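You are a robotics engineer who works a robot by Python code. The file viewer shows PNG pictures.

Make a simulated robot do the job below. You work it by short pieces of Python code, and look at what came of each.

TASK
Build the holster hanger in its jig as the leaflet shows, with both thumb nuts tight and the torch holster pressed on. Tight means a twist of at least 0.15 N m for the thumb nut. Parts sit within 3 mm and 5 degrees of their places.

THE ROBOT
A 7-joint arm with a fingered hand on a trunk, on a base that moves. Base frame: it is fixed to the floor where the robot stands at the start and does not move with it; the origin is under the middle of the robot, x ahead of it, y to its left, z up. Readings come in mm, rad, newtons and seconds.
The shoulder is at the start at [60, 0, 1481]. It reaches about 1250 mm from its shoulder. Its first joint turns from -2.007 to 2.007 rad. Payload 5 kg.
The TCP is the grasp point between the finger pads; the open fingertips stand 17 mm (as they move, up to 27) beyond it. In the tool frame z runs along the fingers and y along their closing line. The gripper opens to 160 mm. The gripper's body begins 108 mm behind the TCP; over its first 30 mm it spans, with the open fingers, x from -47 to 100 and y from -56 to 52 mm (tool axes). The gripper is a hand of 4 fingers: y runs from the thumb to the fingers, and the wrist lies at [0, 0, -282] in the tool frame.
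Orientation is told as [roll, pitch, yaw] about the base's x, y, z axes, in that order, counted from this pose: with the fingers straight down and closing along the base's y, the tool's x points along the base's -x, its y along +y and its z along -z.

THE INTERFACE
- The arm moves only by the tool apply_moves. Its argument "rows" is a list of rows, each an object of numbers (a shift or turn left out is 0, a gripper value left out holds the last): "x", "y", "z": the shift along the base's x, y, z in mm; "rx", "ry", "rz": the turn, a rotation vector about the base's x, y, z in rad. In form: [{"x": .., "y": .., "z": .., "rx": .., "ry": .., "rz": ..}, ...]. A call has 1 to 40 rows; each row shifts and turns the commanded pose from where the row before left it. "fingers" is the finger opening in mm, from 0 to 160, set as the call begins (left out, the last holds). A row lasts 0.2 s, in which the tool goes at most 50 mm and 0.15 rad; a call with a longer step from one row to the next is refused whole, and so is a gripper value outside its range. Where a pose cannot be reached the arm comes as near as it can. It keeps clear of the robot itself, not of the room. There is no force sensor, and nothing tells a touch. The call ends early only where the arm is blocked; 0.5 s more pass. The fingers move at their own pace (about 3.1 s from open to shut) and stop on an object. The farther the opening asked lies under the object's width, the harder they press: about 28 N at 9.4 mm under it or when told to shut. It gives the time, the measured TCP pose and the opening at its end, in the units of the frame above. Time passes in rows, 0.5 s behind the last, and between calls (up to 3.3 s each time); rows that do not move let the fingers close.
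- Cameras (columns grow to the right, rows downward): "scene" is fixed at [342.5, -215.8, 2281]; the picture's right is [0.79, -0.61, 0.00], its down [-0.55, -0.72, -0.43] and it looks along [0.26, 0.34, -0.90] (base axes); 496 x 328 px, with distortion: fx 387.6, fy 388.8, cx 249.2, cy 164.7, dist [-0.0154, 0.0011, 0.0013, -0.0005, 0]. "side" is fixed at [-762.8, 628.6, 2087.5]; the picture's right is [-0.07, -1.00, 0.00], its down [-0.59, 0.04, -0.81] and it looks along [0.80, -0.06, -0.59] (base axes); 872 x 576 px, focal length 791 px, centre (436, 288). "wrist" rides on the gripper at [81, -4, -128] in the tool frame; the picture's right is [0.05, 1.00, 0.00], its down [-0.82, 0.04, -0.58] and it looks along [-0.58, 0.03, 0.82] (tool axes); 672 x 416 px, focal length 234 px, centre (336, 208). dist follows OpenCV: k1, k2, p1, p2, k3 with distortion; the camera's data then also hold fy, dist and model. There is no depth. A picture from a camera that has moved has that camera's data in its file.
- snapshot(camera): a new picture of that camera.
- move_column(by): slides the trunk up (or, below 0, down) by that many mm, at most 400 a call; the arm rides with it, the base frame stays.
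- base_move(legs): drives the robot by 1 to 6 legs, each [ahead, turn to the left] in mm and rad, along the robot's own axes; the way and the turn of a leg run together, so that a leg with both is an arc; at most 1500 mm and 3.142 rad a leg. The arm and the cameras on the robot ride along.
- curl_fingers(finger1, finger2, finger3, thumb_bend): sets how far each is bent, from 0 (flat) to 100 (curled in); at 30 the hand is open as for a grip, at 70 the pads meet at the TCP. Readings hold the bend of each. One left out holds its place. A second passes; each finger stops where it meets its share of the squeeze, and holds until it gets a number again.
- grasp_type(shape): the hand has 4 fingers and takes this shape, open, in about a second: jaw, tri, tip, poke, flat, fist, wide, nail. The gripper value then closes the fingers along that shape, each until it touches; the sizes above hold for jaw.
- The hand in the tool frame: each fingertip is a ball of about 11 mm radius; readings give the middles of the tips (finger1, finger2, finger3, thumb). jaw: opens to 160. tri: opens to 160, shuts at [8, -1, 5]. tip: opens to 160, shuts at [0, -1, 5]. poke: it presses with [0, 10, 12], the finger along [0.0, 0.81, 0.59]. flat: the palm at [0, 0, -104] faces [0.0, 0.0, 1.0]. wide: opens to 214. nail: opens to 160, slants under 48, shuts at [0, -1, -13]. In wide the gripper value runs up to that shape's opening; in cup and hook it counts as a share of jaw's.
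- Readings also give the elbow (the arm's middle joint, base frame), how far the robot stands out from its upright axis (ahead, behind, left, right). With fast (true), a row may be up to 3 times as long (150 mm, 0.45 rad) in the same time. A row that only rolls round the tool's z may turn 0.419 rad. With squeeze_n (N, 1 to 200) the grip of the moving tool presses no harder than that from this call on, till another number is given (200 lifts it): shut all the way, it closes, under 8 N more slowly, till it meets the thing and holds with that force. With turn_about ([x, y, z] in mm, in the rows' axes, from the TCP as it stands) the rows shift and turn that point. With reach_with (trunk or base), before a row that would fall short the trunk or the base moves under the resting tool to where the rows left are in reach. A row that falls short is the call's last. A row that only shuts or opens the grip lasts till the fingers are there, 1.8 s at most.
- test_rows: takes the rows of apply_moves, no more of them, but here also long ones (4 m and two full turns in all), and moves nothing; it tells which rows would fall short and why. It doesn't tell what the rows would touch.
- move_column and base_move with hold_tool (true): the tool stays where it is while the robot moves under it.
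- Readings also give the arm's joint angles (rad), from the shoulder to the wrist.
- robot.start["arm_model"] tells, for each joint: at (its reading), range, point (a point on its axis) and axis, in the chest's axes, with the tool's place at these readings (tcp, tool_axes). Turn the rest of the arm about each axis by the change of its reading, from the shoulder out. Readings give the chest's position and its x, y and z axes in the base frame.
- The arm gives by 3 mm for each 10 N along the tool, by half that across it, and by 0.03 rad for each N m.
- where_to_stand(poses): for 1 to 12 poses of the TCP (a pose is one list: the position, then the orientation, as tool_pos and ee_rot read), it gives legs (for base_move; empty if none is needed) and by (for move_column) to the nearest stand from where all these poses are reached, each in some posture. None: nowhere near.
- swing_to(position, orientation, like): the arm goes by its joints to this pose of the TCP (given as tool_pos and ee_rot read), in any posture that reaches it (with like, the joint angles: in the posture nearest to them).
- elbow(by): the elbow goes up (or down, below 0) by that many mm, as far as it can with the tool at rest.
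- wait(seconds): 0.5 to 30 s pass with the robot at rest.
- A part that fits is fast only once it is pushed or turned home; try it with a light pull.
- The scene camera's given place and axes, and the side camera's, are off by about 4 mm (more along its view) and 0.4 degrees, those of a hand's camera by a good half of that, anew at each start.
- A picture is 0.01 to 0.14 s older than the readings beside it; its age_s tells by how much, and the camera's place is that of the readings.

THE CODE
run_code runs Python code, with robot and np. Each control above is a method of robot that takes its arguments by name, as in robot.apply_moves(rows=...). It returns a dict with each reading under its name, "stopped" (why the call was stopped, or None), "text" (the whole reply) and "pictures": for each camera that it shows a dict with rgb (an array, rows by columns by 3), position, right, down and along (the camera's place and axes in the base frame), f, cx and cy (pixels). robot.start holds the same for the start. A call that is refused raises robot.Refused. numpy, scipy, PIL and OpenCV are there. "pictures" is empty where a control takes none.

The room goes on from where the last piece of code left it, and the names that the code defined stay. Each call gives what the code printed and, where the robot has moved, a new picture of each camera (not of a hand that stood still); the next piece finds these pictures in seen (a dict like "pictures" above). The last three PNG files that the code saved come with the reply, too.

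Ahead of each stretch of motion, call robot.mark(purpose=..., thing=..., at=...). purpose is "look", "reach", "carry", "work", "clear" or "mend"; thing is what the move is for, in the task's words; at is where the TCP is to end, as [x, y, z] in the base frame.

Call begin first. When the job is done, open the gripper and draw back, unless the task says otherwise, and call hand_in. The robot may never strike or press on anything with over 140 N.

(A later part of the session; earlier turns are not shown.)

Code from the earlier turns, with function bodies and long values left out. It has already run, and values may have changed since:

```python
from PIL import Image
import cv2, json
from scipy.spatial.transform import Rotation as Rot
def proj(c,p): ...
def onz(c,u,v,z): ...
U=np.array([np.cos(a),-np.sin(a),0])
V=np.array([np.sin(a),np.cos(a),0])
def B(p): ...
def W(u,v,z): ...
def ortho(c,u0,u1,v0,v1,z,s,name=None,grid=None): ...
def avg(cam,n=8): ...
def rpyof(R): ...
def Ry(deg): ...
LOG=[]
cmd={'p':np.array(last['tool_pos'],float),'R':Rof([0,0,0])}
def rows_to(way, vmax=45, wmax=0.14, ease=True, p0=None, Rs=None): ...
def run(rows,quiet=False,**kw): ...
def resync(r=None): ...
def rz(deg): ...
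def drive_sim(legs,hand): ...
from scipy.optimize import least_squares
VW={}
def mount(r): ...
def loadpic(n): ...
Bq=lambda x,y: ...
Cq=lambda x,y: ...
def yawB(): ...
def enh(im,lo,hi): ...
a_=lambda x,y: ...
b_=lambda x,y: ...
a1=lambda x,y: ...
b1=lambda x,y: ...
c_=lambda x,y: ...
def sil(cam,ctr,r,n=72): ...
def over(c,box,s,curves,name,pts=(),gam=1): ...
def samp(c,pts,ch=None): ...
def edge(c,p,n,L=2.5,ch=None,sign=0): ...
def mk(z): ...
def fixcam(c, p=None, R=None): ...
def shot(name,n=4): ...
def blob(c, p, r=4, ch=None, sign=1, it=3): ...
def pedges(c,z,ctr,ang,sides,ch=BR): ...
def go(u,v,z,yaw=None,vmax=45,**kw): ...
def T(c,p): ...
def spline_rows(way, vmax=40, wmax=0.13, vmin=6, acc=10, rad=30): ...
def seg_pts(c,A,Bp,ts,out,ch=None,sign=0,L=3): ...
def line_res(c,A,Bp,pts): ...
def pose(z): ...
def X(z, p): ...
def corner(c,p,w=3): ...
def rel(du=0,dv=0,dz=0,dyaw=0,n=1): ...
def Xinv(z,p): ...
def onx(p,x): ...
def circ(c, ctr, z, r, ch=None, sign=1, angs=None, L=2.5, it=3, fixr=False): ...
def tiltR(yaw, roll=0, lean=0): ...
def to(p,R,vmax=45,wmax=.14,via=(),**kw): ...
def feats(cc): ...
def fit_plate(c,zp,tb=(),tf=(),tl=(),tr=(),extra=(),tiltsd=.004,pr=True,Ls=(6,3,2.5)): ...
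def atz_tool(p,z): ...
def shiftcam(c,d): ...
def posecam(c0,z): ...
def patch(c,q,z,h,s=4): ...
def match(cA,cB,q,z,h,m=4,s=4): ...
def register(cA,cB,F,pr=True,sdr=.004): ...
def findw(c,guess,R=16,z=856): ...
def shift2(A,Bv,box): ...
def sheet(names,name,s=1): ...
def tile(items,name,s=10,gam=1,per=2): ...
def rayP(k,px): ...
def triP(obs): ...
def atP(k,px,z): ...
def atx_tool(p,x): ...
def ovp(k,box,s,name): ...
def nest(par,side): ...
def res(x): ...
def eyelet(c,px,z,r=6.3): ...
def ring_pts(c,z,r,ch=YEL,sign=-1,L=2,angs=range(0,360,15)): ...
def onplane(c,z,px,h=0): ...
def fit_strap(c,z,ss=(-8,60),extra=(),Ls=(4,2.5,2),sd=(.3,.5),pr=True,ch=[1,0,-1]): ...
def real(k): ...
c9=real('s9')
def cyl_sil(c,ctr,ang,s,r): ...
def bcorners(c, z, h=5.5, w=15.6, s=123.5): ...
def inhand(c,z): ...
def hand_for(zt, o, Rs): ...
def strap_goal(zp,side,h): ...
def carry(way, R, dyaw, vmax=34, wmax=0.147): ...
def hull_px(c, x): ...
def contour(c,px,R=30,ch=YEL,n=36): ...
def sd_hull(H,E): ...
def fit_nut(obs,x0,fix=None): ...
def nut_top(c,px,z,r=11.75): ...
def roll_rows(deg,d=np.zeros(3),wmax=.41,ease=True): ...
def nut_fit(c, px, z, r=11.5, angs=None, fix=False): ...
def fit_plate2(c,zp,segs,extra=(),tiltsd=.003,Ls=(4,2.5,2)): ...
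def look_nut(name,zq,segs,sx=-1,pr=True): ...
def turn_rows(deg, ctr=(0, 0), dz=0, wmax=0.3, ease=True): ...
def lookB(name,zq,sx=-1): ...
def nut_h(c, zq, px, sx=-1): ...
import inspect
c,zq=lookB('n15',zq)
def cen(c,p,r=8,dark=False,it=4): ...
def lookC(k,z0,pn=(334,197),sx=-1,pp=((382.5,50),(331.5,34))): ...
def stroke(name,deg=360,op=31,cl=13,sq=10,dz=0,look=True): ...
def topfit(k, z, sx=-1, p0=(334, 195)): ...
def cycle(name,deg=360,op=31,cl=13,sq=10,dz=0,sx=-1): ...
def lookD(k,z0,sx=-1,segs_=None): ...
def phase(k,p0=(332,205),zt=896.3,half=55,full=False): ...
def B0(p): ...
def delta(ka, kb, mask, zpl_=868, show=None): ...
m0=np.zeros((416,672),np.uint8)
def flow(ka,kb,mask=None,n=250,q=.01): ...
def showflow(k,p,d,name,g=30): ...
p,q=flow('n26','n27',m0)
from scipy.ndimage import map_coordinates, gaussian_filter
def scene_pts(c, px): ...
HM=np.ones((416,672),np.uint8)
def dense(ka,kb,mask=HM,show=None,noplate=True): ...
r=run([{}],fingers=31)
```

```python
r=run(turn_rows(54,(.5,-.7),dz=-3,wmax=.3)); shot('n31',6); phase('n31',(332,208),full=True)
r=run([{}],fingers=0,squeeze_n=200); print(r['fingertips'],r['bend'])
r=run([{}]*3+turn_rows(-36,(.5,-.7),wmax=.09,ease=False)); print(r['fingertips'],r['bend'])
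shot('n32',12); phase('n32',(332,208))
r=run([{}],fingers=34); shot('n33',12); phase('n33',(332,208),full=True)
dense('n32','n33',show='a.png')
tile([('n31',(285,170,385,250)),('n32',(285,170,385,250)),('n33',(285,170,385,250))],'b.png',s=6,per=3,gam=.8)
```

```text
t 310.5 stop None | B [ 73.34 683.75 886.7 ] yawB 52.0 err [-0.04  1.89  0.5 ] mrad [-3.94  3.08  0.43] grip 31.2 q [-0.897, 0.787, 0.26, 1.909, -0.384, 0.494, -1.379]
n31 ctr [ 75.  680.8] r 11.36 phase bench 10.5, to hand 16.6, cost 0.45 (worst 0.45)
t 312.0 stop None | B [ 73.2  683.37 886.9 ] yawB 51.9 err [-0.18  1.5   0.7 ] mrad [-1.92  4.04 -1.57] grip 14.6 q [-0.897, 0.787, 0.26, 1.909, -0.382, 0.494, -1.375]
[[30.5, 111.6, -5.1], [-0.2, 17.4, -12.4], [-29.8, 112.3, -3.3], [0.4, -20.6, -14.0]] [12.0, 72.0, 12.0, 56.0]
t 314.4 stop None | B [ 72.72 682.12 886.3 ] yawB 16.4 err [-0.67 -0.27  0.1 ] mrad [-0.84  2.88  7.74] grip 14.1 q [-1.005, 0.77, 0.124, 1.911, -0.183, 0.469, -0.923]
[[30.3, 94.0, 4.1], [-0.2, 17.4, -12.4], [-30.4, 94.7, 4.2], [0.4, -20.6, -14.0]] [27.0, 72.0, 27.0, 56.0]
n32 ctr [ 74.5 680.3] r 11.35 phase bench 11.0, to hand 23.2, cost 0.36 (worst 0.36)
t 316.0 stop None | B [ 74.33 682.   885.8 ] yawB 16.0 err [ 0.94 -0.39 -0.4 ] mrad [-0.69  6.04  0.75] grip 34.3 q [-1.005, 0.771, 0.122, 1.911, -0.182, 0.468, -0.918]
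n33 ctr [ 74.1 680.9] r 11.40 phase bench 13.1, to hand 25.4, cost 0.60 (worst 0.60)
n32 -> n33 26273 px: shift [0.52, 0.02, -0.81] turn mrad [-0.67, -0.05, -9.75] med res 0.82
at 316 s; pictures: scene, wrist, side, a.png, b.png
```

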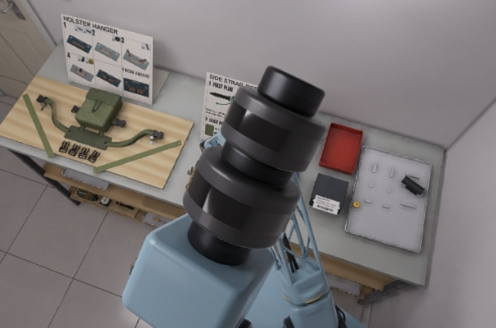

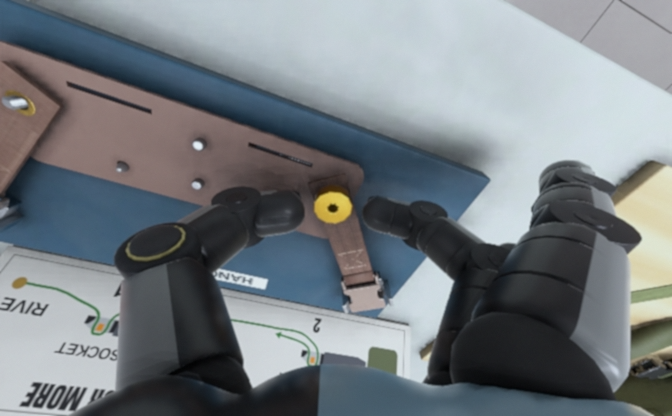

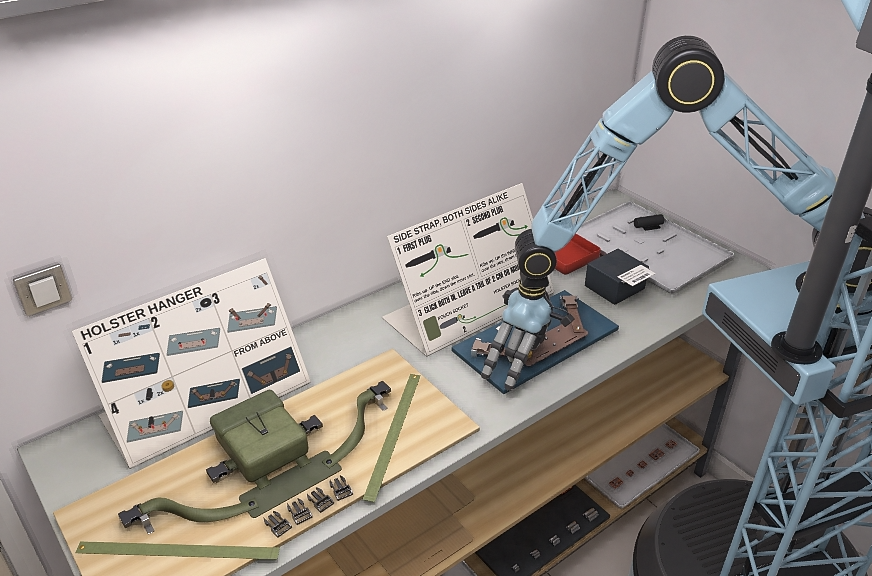

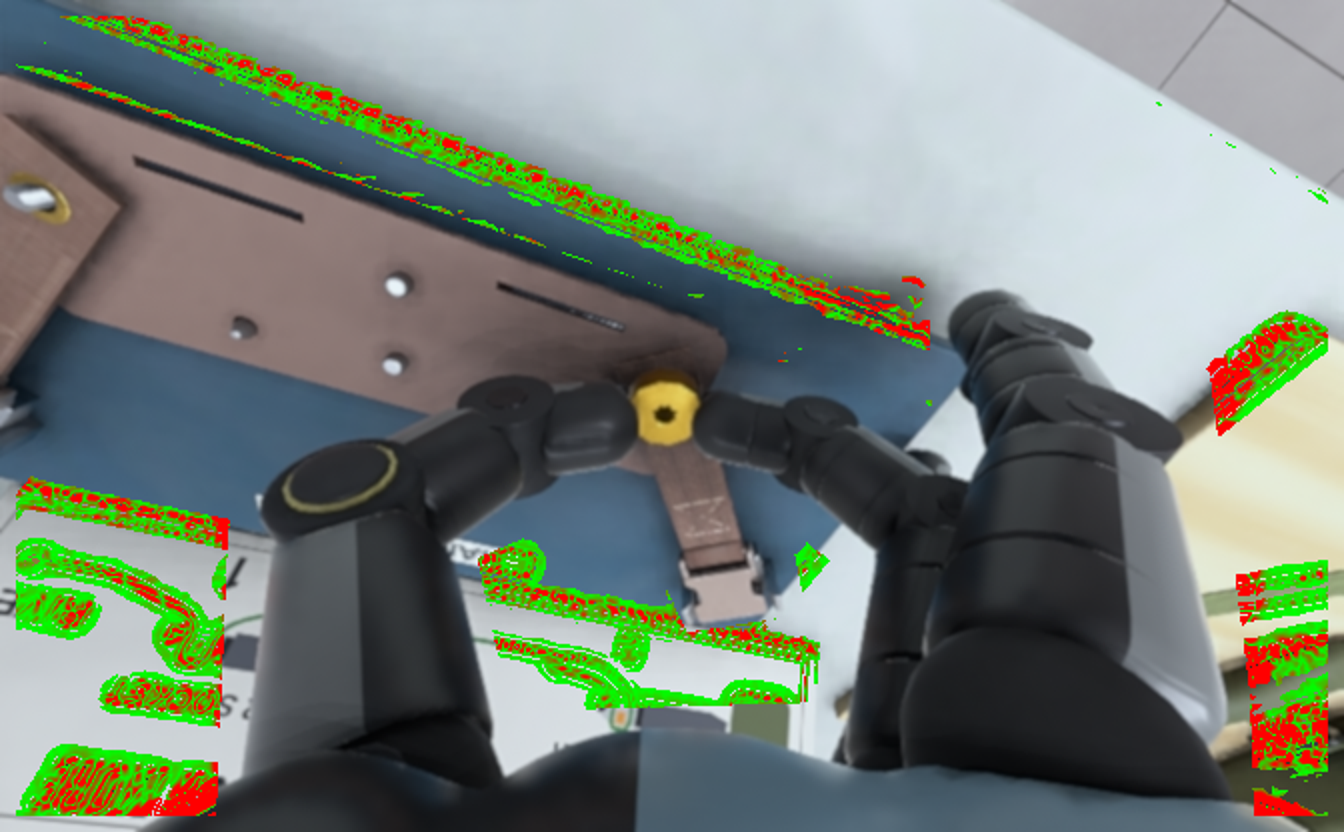

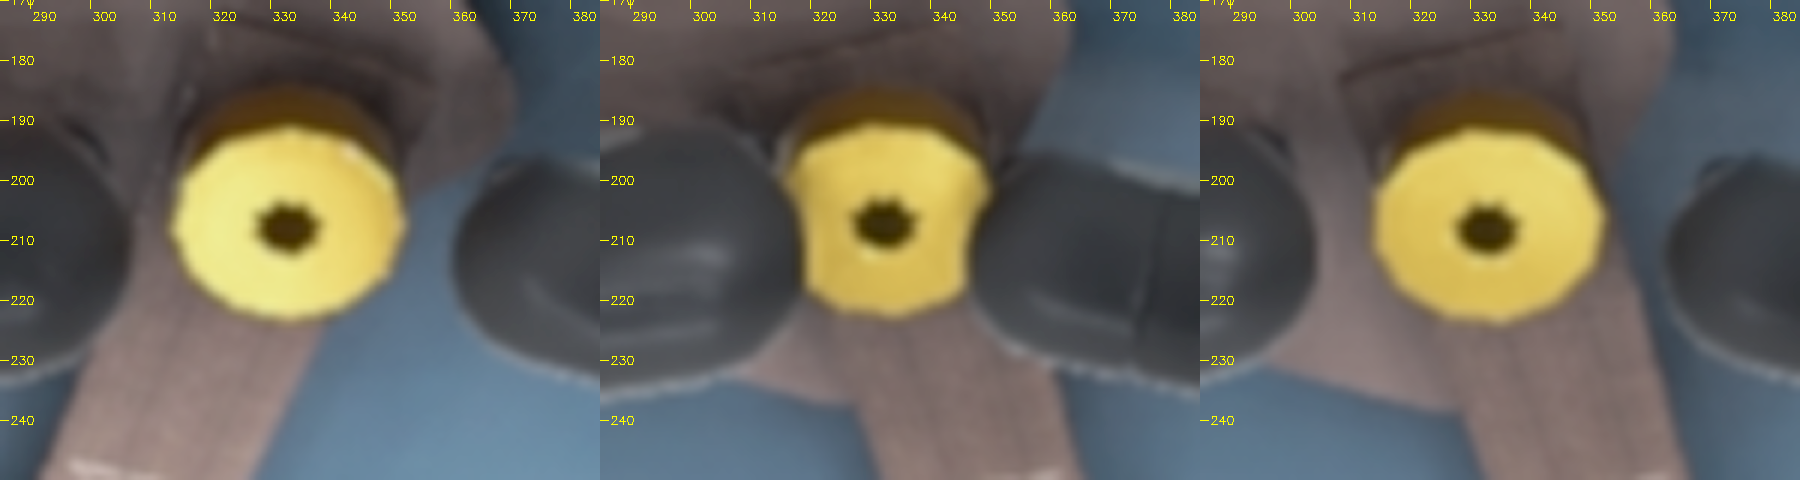

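```python
sc=shiftcam(avg('scene',8),(-11.5,-10.5,0))
tile([(sc,(305,135,445,265))],'a.png',s=8,per=1)
im=sc['rgb'].astype(float); y=np.clip(im[...,0]-im[...,2]-25,0,None)[195:215,347:367]; ys,xs=np.mgrid[195:215,347:367]
px=np.array([(y*xs).sum(),(y*ys).sum()])/y.sum(); print(px,B(onz(sc,*px,862)))
```

```text
[356.05 204.2 ] [589.84 765.13 862.  ]
at 316 s; pictures: a.png
```

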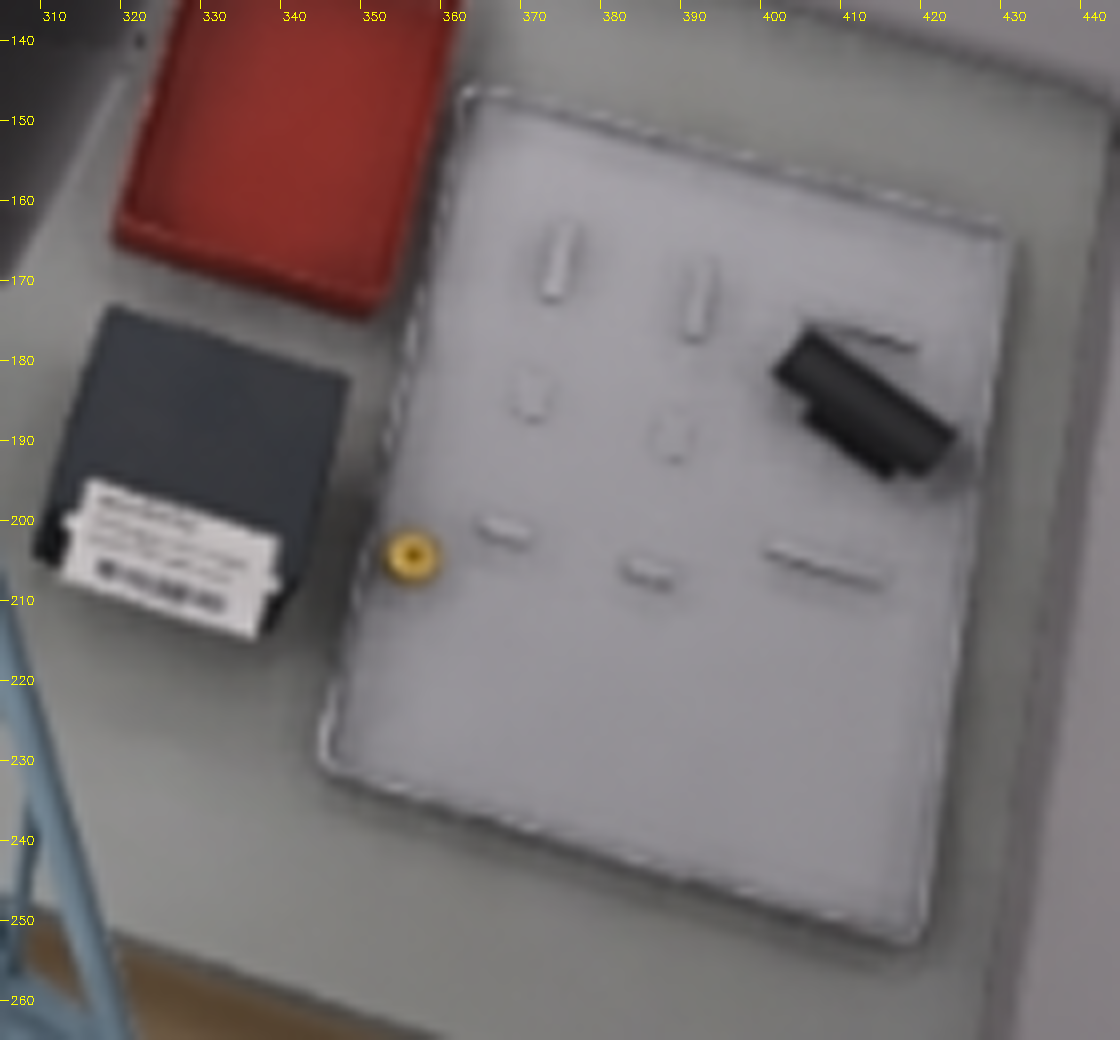

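```python
robot.mark(purpose='reach',thing='second thumb nut',at=[float(x) for x in W(591.5,764,861)])
p=B(cmd['p']); R=Ry(-106)
rows=carry([(W(p[0],p[1],945),0),(W(330,690,982),-62),(W(591.5,764,985),-122),(W(591.5,764,897),-122)],R,-122,vmax=42)
print(len(rows)); t=robot.test_rows(rows=rows); print(t['text'][:300])
r=run(rows,fingers=30); print(r['fingertips'])
c=shot('m0',6)
Image.fromarray(c['rgb'].astype(np.uint8)).resize((1344,832),Image.BICUBIC).save('a.png')
```

```text
22
every row is in reach
fingertips at the last pose, as now bent (base frame): [[1072.0, 2.0, 911.0], [989.0, -56.0, 909.0], [1091.0, -55.0, 911.0], [935.0, -74.0, 911.0]]
t 320.9 stop None | B [591.95 764.03 896.6 ] yawB -105.9 err [ 0.45  0.03 -0.4 ] mrad [-0.41  2.2   1.05] grip 29.6 q [-0.387, 0.672, -0.257, 2.152, 0.461, 0.37, -0.293]
[[29.1, 125.1, -14.8], [-0.2, 24.8, -12.3], [-29.9, 124.9, -15.0], [-0.6, -28.8, -13.9]]
at 321 s; pictures: scene, wrist, side, a.png
```

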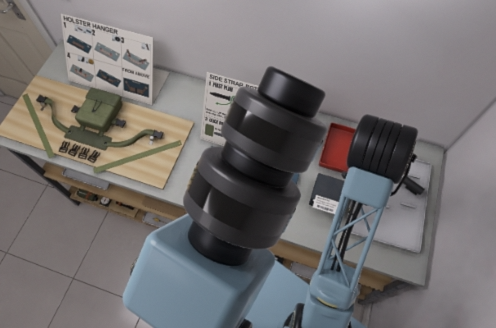

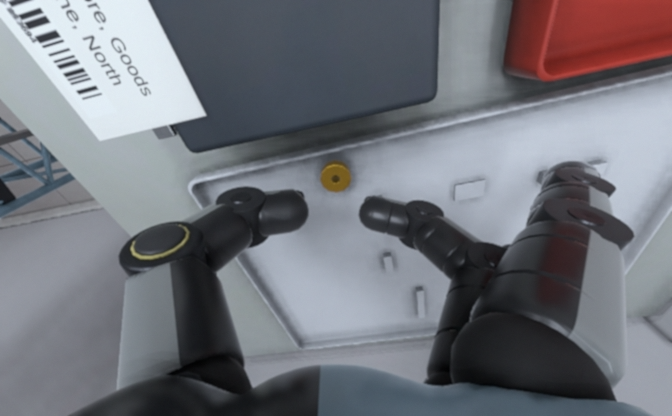

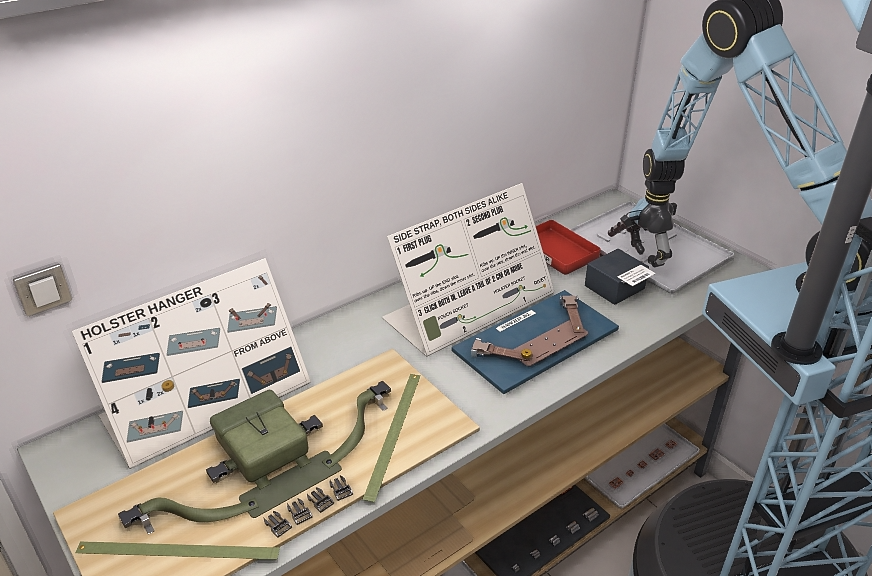

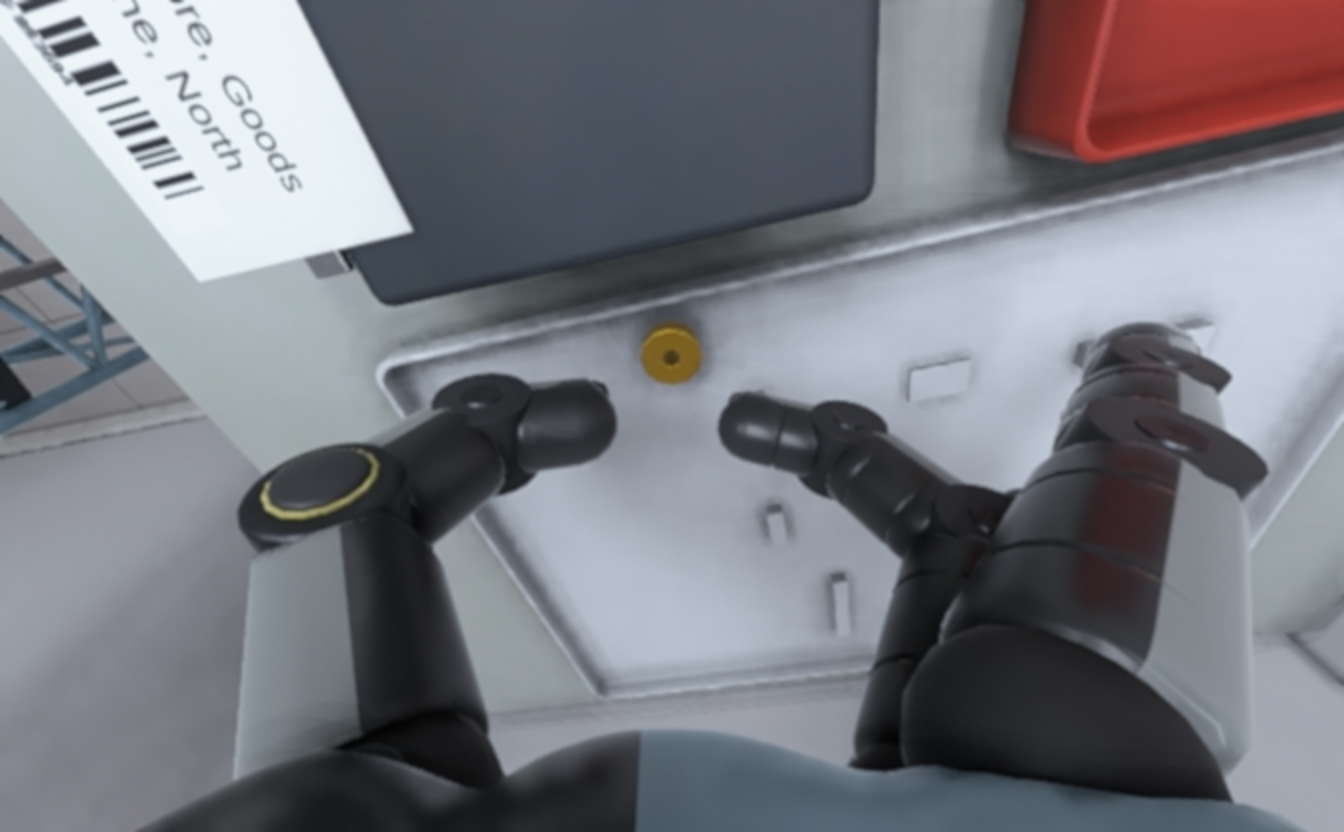

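```python
c=shot('m0',10)
px=cen(c,(335.5,178.5),7,True); print(px)
for z_ in(863,865,867):
    q=onz(c,*px,z_); print(z_,B(q),T(c,q)); print(nut_fit(c,px,z_))
Image.fromarray(ortho(c,550,720,700,920,862,5,grid=10)).save('a.png')
# how the first nut was picked
i=[k for k,L in enumerate(LOG) if abs(B(L['tool_pos'])[0]-632.8)<3]
for k in i: L=LOG[k]; print(k,L['clock'],B(L['tool_pos']),L['shape'],L['grip_width'],L['bend'])
c5=fixcam(VW['n5']); print(cen(c5,(333,203),7,True)); c6=fixcam(VW['n6']); print(cen(c6,(333,203),7,True))
```

```text
[335.16 178.42]
863 [593.03 764.66 863.  ] [-1.34  1.06 34.  ]
(array([593.62, 765.02]), np.float64(11.45), 0.07)
865 [592.   764.91 865.  ] [-0.28  1.01 32.  ]
(array([592.58, 765.26]), np.float64(11.31), 0.07)
867 [590.97 765.15 867.  ] [ 0.78  0.97 30.  ]
(array([591.54, 765.5 ]), np.float64(11.17), 0.07)
64 122.7 [630.49 921.96 928.4 ] fingers 27.8 [74.0, 59.0, 77.0, 59.0]
65 124.2 [630.6  921.77 928.5 ] fingers 22.2 [79.0, 59.0, 85.0, 59.0]
66 125.9 [635.22 926.49 884.6 ] fingers 23.5 [85.0, 59.0, 91.0, 59.0]
67 127.2 [635.49 923.65 873.8 ] fingers 29.8 [90.0, 59.0, 96.0, 59.0]
68 128.1 [633.99 924.66 874.1 ] fingers 37.1 [93.0, 60.0, 100.0, 37.0]
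69 129.6 [633.16 924.5  875.1 ] fingers 45.9 [97.0, 60.0, 100.0, 36.0]
70 130.9 [634.63 923.99 874.4 ] fingers 51.0 [100.0, 57.0, 100.0, 37.0]
71 132.4 [633.96 890.08 877.4 ] fingers 51.2 [100.0, 57.0, 100.0, 38.0]
72 133.6 [634.49 889.96 877.7 ] fingers 46.5 [100.0, 61.0, 100.0, 40.0]
73 134.9 [634.59 888.32 889.1 ] fingers 46.9 [100.0, 61.0, 100.0, 73.0]
113 213.7 [631.94 812.81 860.8 ] nail 31.1 [2.0, 68.0, 1.0, 53.0]
114 216.9 [630.77 811.43 889.9 ] nail 13.7 [26.0, 72.0, 20.0, 57.0]
[331.8  203.73]
[331.47 203.03]
at 321 s; pictures: a.png
```

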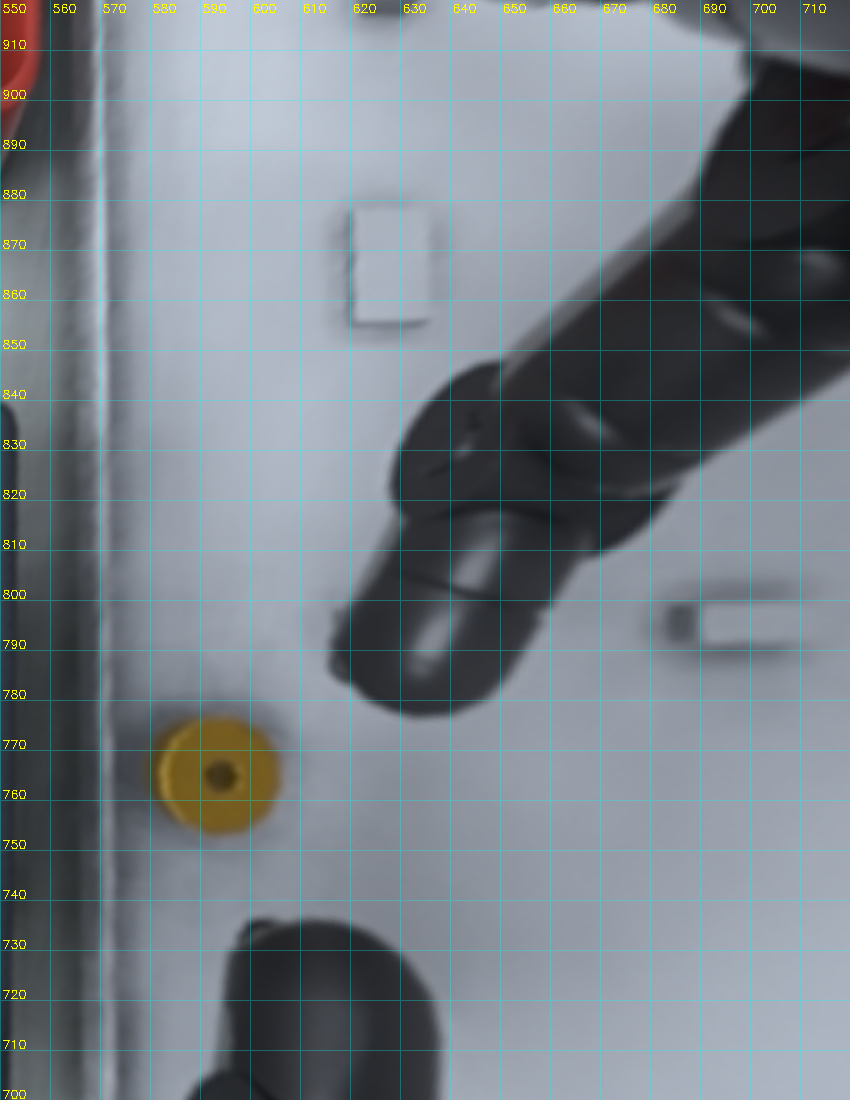

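```python
tg=np.array([593.7,765.9,860.8]); p=B(cmd['p']); d=tg-p
r=run(rel(d[0]*.6,d[1]*.6,d[2]*.35)+rel(d[0]*.4,d[1]*.4,d[2]*.33)+rel(dz=d[2]*.2)+rel(dz=d[2]*.09)+rel(dz=d[2]*.03))
c=shot('m1',5); px=cen(c,(332,204),7,True); print(px,T(c,onz(c,*px,864.5)))
ok=np.hypot(px[0]-332,px[1]-204)<3.2
if ok:
    r=run([{}]+sum([rel(dz=x) for x in(.2,.6,2.2,5,8,8,6)],[]),fingers=7,squeeze_n=8); print(r['fingertips'],r['bend'])
    c=shot('m2',6); print(cen(c,(332,204),7,True))
    tile([('m1',(285,170,385,250)),('m2',(285,170,385,250)),('n6',(285,170,385,250))],'b.png',s=6,per=3,gam=.8)
```

```text
t 322.0 stop None | B [593.76 766.19 859.4 ] yawB -105.9 err [ 0.06  0.29 -1.4 ] mrad [-0.41  2.2   1.05] grip 29.6 q [-0.36, 0.745, -0.225, 2.135, 0.518, 0.314, -0.349]
[331.89 205.49] [-0.75 -0.89 -3.7 ]
t 324.5 stop None | B [593.68 765.52 891.  ] yawB -105.9 err [-0.02 -0.38  0.2 ] mrad [0.55 1.92 1.05] grip 15.8 q [-0.391, 0.688, -0.265, 2.145, 0.492, 0.365, -0.323]
[[30.2, 99.0, 3.1], [-0.5, 18.4, -11.6], [-29.2, 100.1, 3.5], [0.9, -20.4, -14.4]] [23.0, 71.0, 23.0, 56.0]
[332.31 204.08]
at 325 s; pictures: scene, wrist, side, b.png
```

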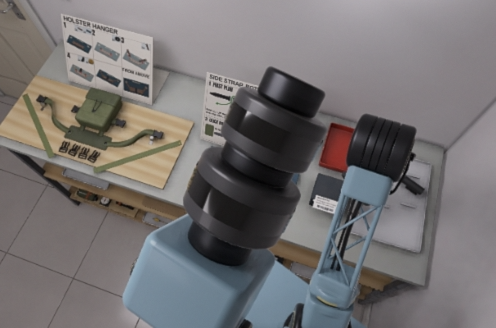

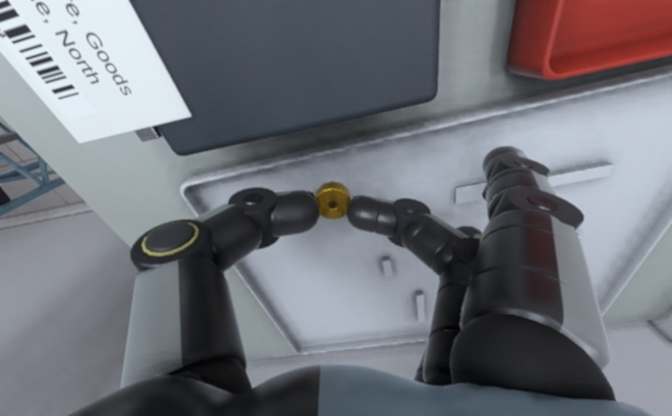

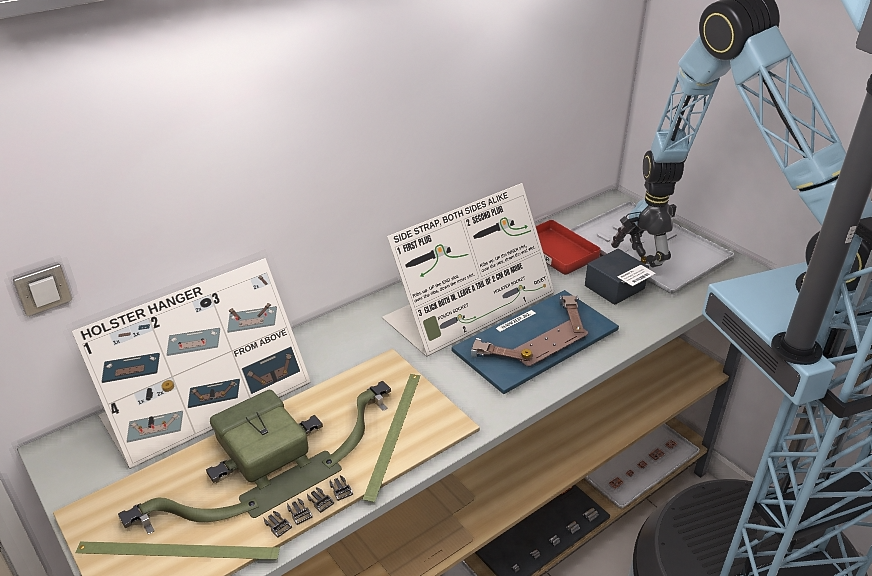

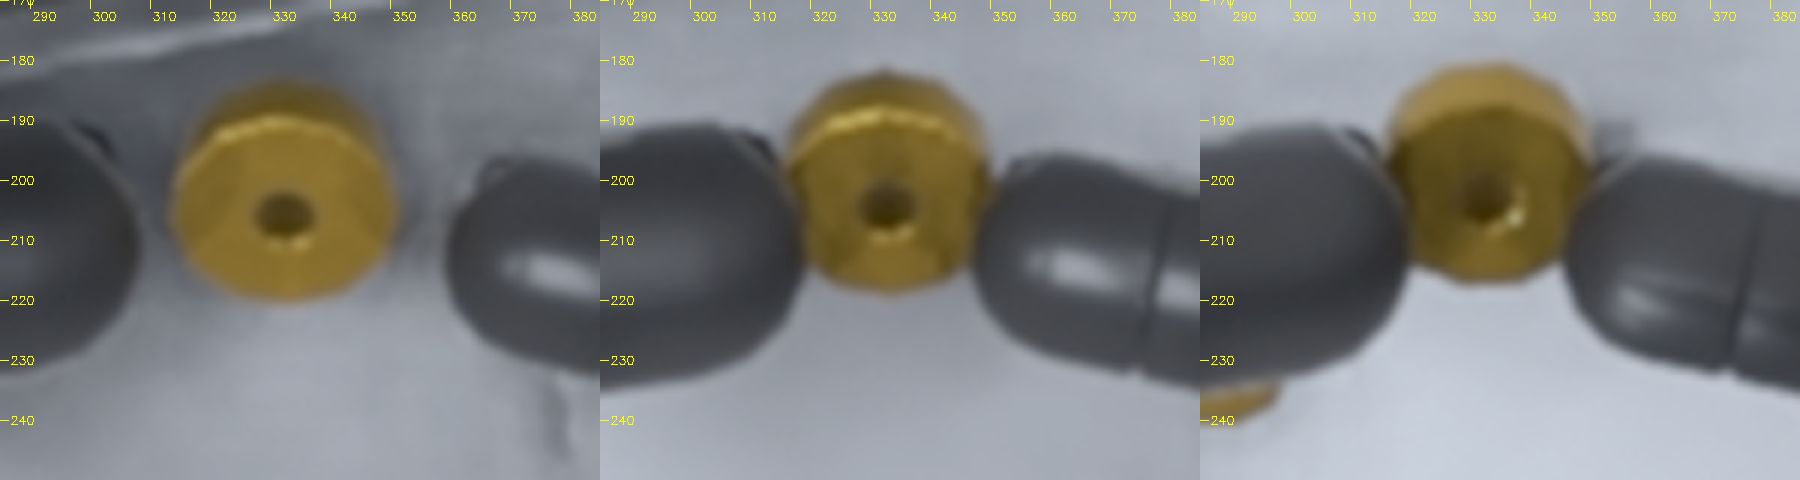

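```python
robot.mark(purpose='carry',thing='second thumb nut',at=[float(x) for x in W(243.2,680.5,895)])
p=B(cmd['p']); R=Ry(80)
rows=carry([(W(p[0],p[1],990),0),(W(420,700,992),95),(W(243.6,680.8,975),186),(W(243.6,680.8,917),186)],R,186,vmax=30)
print(len(rows)); t=robot.test_rows(rows=rows); print(t['text'][:200])
r=run(rows); print(r['fingertips'],r['bend'])
c=shot('m3',8)
Image.fromarray(c['rgb'].astype(np.uint8)).resize((1344,832),Image.BICUBIC).save('a.png')
tile([('m3',(285,140,385,230))],'b.png',s=10,per=1,gam=.8)
```

```text
29
every row is in reach
fingertips at the last pose, as now bent (base frame): [[622.0, 110.0, 914.0], [684.0, 170.0, 929.0], [597.0, 165.0, 914.0], [719.0, 186.0, 931.0]]
t 330.8 stop None | B [244.67 680.68 914.7 ] yawB 79.6 err [ 1.07 -0.12 -2.3 ] mrad [-2.07  5.45 -6.26] grip 15.8 q [-0.585, 0.632, 0.33, 2.194, -0.511, 0.389, -1.953]
[[30.2, 99.0, 3.1], [-0.1, 16.8, -12.5], [-29.2, 100.1, 3.5], [-0.3, -21.8, -13.8]] [23.0, 72.0, 23.0, 56.0]
at 331 s; pictures: scene, wrist, side, a.png, b.png
```

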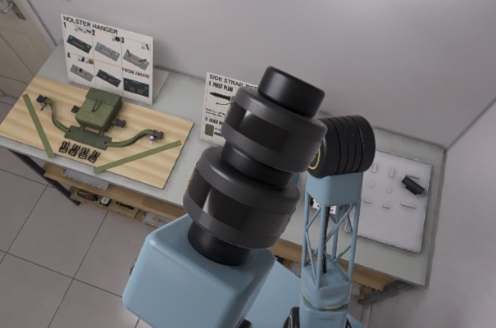

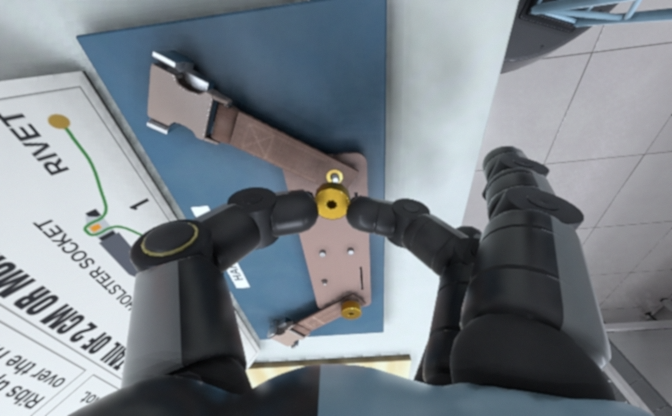

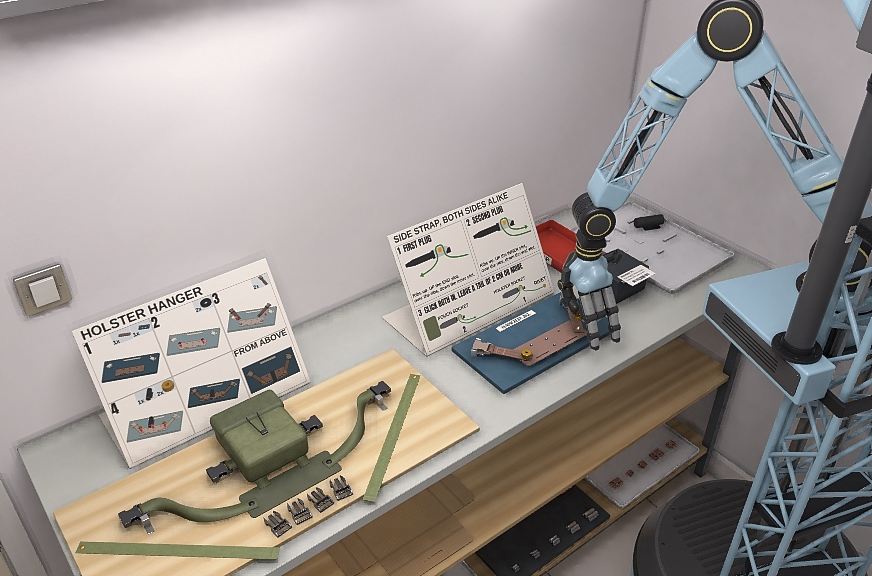

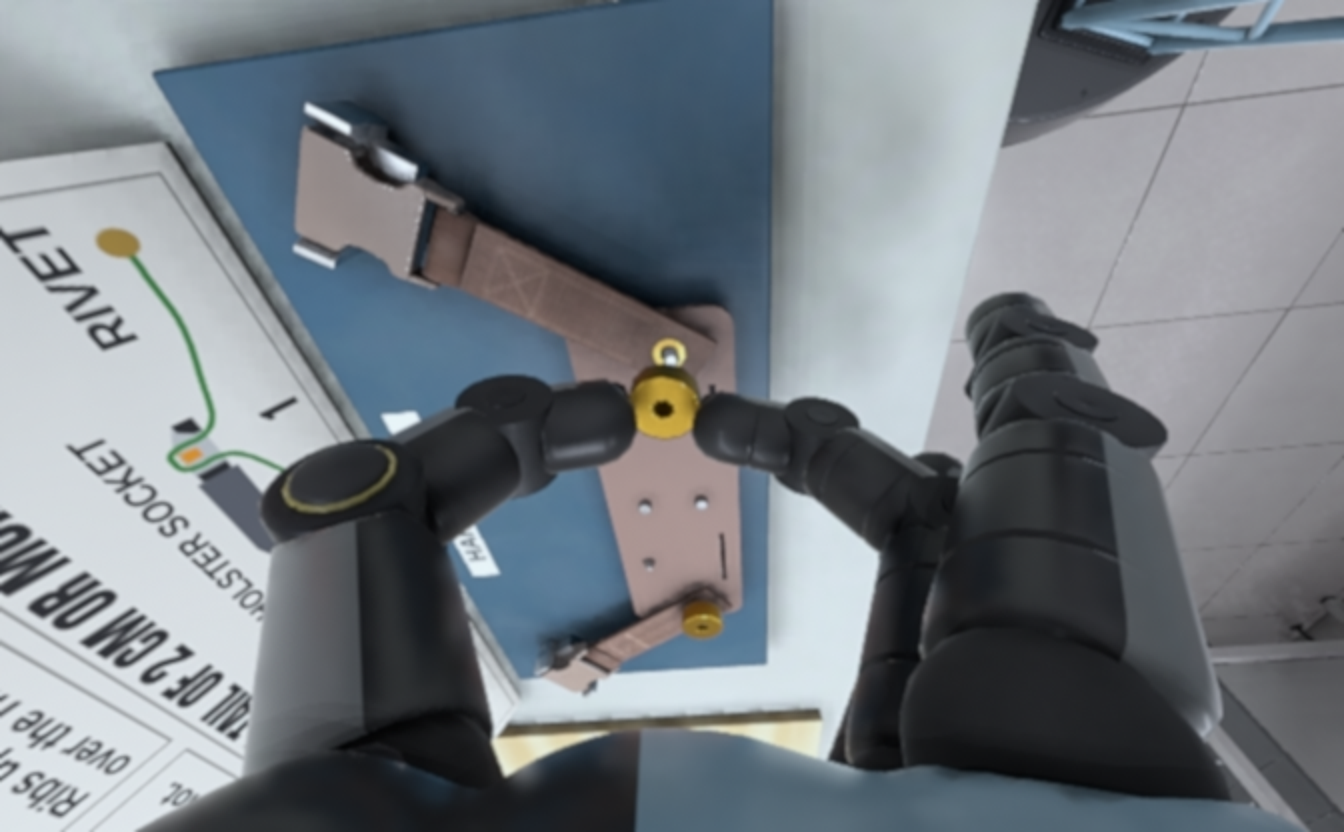

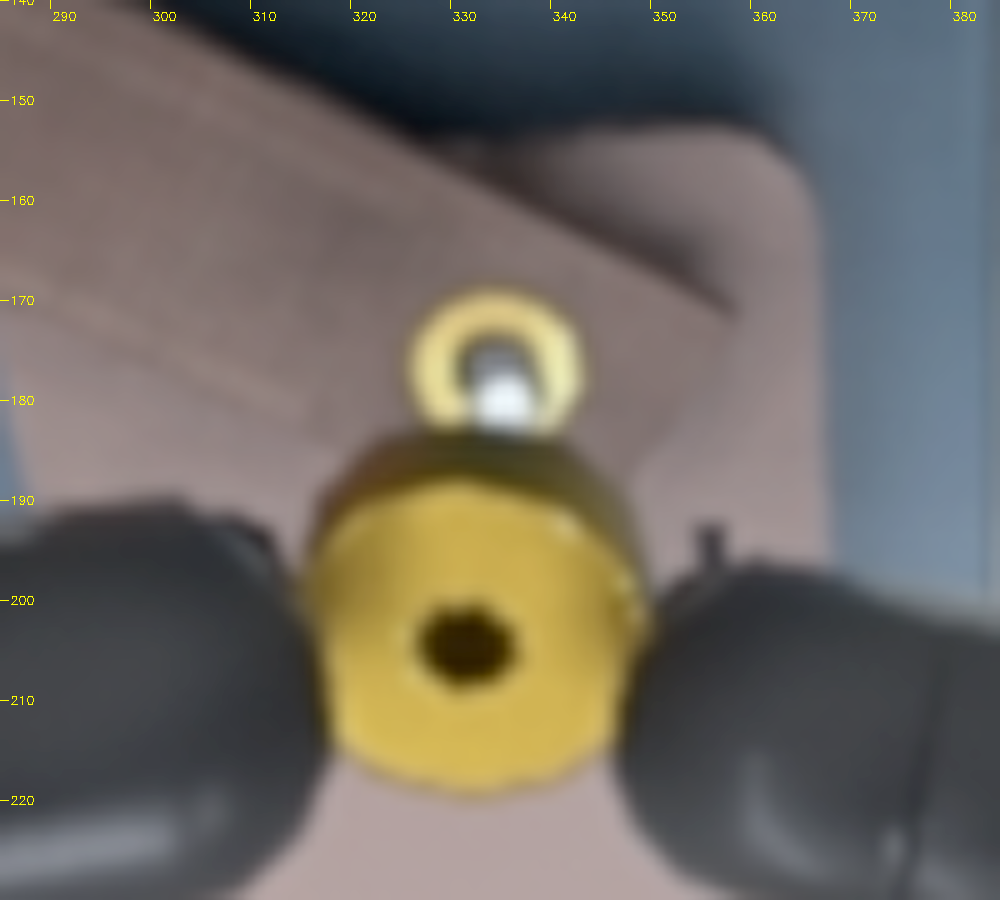

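```python
segsR=[((-85,-32.5,0),(15,-32.5,0),(0,-1,0),14),((70,-32.5,0),(92,-32.5,0),(0,-1,0),6),((-65,32.5,0),(15,32.5,0),(0,1,0),12),((100,-25,0),(100,-12,0),(1,0,0),5)]
def lookR(k,z0,stud=None,segs_=None):
    c=fixcam(VW[k]); ex=[]
    for q in((0,-14,4.6),(0,14,4.6)):
        ex.append((q,cen(c,proj(c,X(z0,q))[0],5)))
    if stud is not None: ex.append(((84.7,-7.6,12.5),stud))
    z=fit_plate2(c,z0,segs_ or segsR,extra=ex*2,Ls=(4,3,2))
    print(k,'stud top in tool',T(c,X(z,(84.7,-7.6,12.5))),'res',[(proj(c,X(z,q))[0]-p).round(1).tolist() for q,p in ex]); return z
c=fixcam(VW['m3'])
zr=lookR('m3',zq); print(proj(c,X(zr,(84.7,-7.6,12.5))),proj(c,X(zr,(84.7,-7.6,6))))
zr=lookR('m3',zr,np.array([334.8,179.6]))
def nutpose(k,x0=(1,-1,-4.5,0,0,0),H=9):
    c=fixcam(VW[k]); best=None
    def pts(x,an,h):
        ph=(an-x[5]+np.pi/12)%(np.pi/6)-np.pi/12; r=11.38/np.cos(ph)
        q=np.stack([r*np.cos(an),r*np.sin(an),np.full(len(an),h)],1); q=Rot.from_rotvec([x[3],x[4],0]).apply(q)+x[:3]
        return c['P']+q@c['Rm'].T
    a1=np.radians(np.arange(-48,49,4.)); a2=np.radians(np.arange(128,233,4.)); a3=np.radians(np.arange(-66,67,4.))
    hole=cen(c,(331.5,204),7,True)
    for ph0 in(0,.17,.35):
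        x=np.array(x0,float); x[5]=ph0
        for it in range(3):
            M=[]
            for an,h,ch,sg in((a1,0,(.5,.5,0),0),(a2,0,(.5,.5,-1),-1),(a3,H,(.5,.5,-1) if 0 else (0,0,1),1)):
                p=proj(c,pts(x,an,h)); ct=proj(c,c['P']+c['Rm']@(x[:3]+[0,0,h]))[0]; n=(p-ct)/np.linalg.norm(p-ct,axis=1)[:,None]
                M.append((an,h,np.array([edge(c,a,b,L=2,ch=ch,sign=sg)[0] for a,b in zip(p,n)]),n))
            def res(x): return np.concatenate([((proj(c,pts(x,an,h))-e)*n).sum(1)/.2 for an,h,e,n in M]+[(proj(c,c['P']+c['Rm']@x[:3])[0]-hole)/.15,[(x[2]+4.5)/1.5]])
            f=least_squares(res,x,loss='soft_l1'); x=f.x
        if best is None or f.cost<best.cost: best=f
    x=best.x; bot=x[:3]+Rot.from_rotvec([x[3],x[4],0]).apply([0,0,H]); print(k,'top',x[:3],'tilt deg',np.degrees(x[3:5]),'bottom',bot,'cost %.1f'%best.cost); return x,bot
nutpose('m3'); nutpose('m2'); nutpose('n7'); nutpose('n9')
```

```text
plate [160.98 688.86 879.79] [-0.01, -0.01, -1.0] cost 9.4 47
m3 stud top in tool [ 2.15  0.59 24.69] res [[0.4, 0.6], [0.1, 0.1]]
[[334.72 180.19]] [[334.75 176.02]]
plate [160.98 688.86 879.72] [0.01, 0.08, -1.02] cost 11.3 51
m3 stud top in tool [ 2.17  0.63 24.9 ] res [[0.4, 0.5], [0.1, -0.0], [-0.0, 0.4]]
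m3 top [-1.15 -1.11 -1.98] tilt deg [-3.33 -2.4 ] bottom [-1.53 -0.59  7.  ] cost 27.6
m2 top [-1.98 -0.68 -0.25] tilt deg [-4.55 -2.98] bottom [-2.45  0.03  8.71] cost 64.6
n7 top [-1.49 -0.54  1.07] tilt deg [-1.92 -6.01] bottom [-2.43 -0.24 10.02] cost 75.5
n9 top [-1.34 -0.22  0.8 ] tilt deg [-2.47 -6.87] bottom [-2.42  0.17  9.72] cost 60.6
at 331 s; pictures: none, as the robot has not moved
```

```python
c=fixcam(VW['m3']); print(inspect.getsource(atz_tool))
hole=cen(c,(331.5,204),7,True); print(hole,atz_tool(c,*hole,-4.3))
c9=fixcam(VW['n10']); h9=cen(c9,(332.5,203),7,True); print(h9,atz_tool(c9,*h9,-4.3))
d=B(cmd['R']@np.array([2.17-.3,.63+.7,0])); print(d)
r=run(rel(d[0]*.6,d[1]*.6,-6)+rel(d[0]*.4,d[1]*.4,-7)+rel(dz=-3.5)+rel(dz=-1.5))
c=shot('m4',8); zr4=lookR('m4',zr); hole=cen(c,(331.5,204),7,True); print(hole,atz_tool(c,*hole,-4.3))
tile([('m4',(285,150,385,240))],'b.png',s=10,per=1,gam=.8)
```

```text
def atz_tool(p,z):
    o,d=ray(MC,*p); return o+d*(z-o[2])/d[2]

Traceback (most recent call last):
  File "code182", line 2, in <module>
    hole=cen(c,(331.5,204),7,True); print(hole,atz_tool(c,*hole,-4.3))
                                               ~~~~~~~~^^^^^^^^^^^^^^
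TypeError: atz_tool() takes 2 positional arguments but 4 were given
at 331 s; pictures: none, as the robot has not moved
```

```python
print(hole,atz_tool(hole,-4.3))
c9=fixcam(VW['n10']); h9=cen(c9,(332.5,203),7,True); print(h9,atz_tool(h9,-4.3))
nx=atz_tool(hole,-4.3)
d=B(cmd['R']@np.array([2.17-nx[0]+.2,.63-nx[1]-.3,0])); print(d)
r=run(rel(d[0]*.6,d[1]*.6,-6)+rel(d[0]*.4,d[1]*.4,-7)+rel(dz=-3.5)+rel(dz=-1.5))
c=shot('m4',8); zr4=lookR('m4',zr); hole=cen(c,(331.5,204),7,True); print(hole,atz_tool(hole,-4.3))
tile([('m4',(285,150,385,240))],'b.png',s=10,per=1,gam=.8)
```

```text
[331.16 204.14] [ 0.67 -1.41 -4.3 ]
[332.71 202.  ] [ 2.34 -0.51 -4.3 ]
[ 1.38 -2.01  0.  ]
t 332.2 stop None | B [244.88 678.13 898.5 ] yawB 79.6 err [-0.09 -0.66 -0.5 ] mrad [-1.89  6.44 -6.26] grip 15.6 q [-0.611, 0.661, 0.297, 2.196, -0.536, 0.349, -1.929]
plate [161.73 688.94 879.97] [0.02, 0.01, -0.99] cost 9.8 47
m4 stud top in tool [ 1.12 -1.32  6.54] res [[0.4, 0.2], [-0.1, 0.1]]
[331.84 203.96] [ 0.83 -0.99 -4.3 ]
at 332 s; pictures: scene, wrist, side, b.png
```

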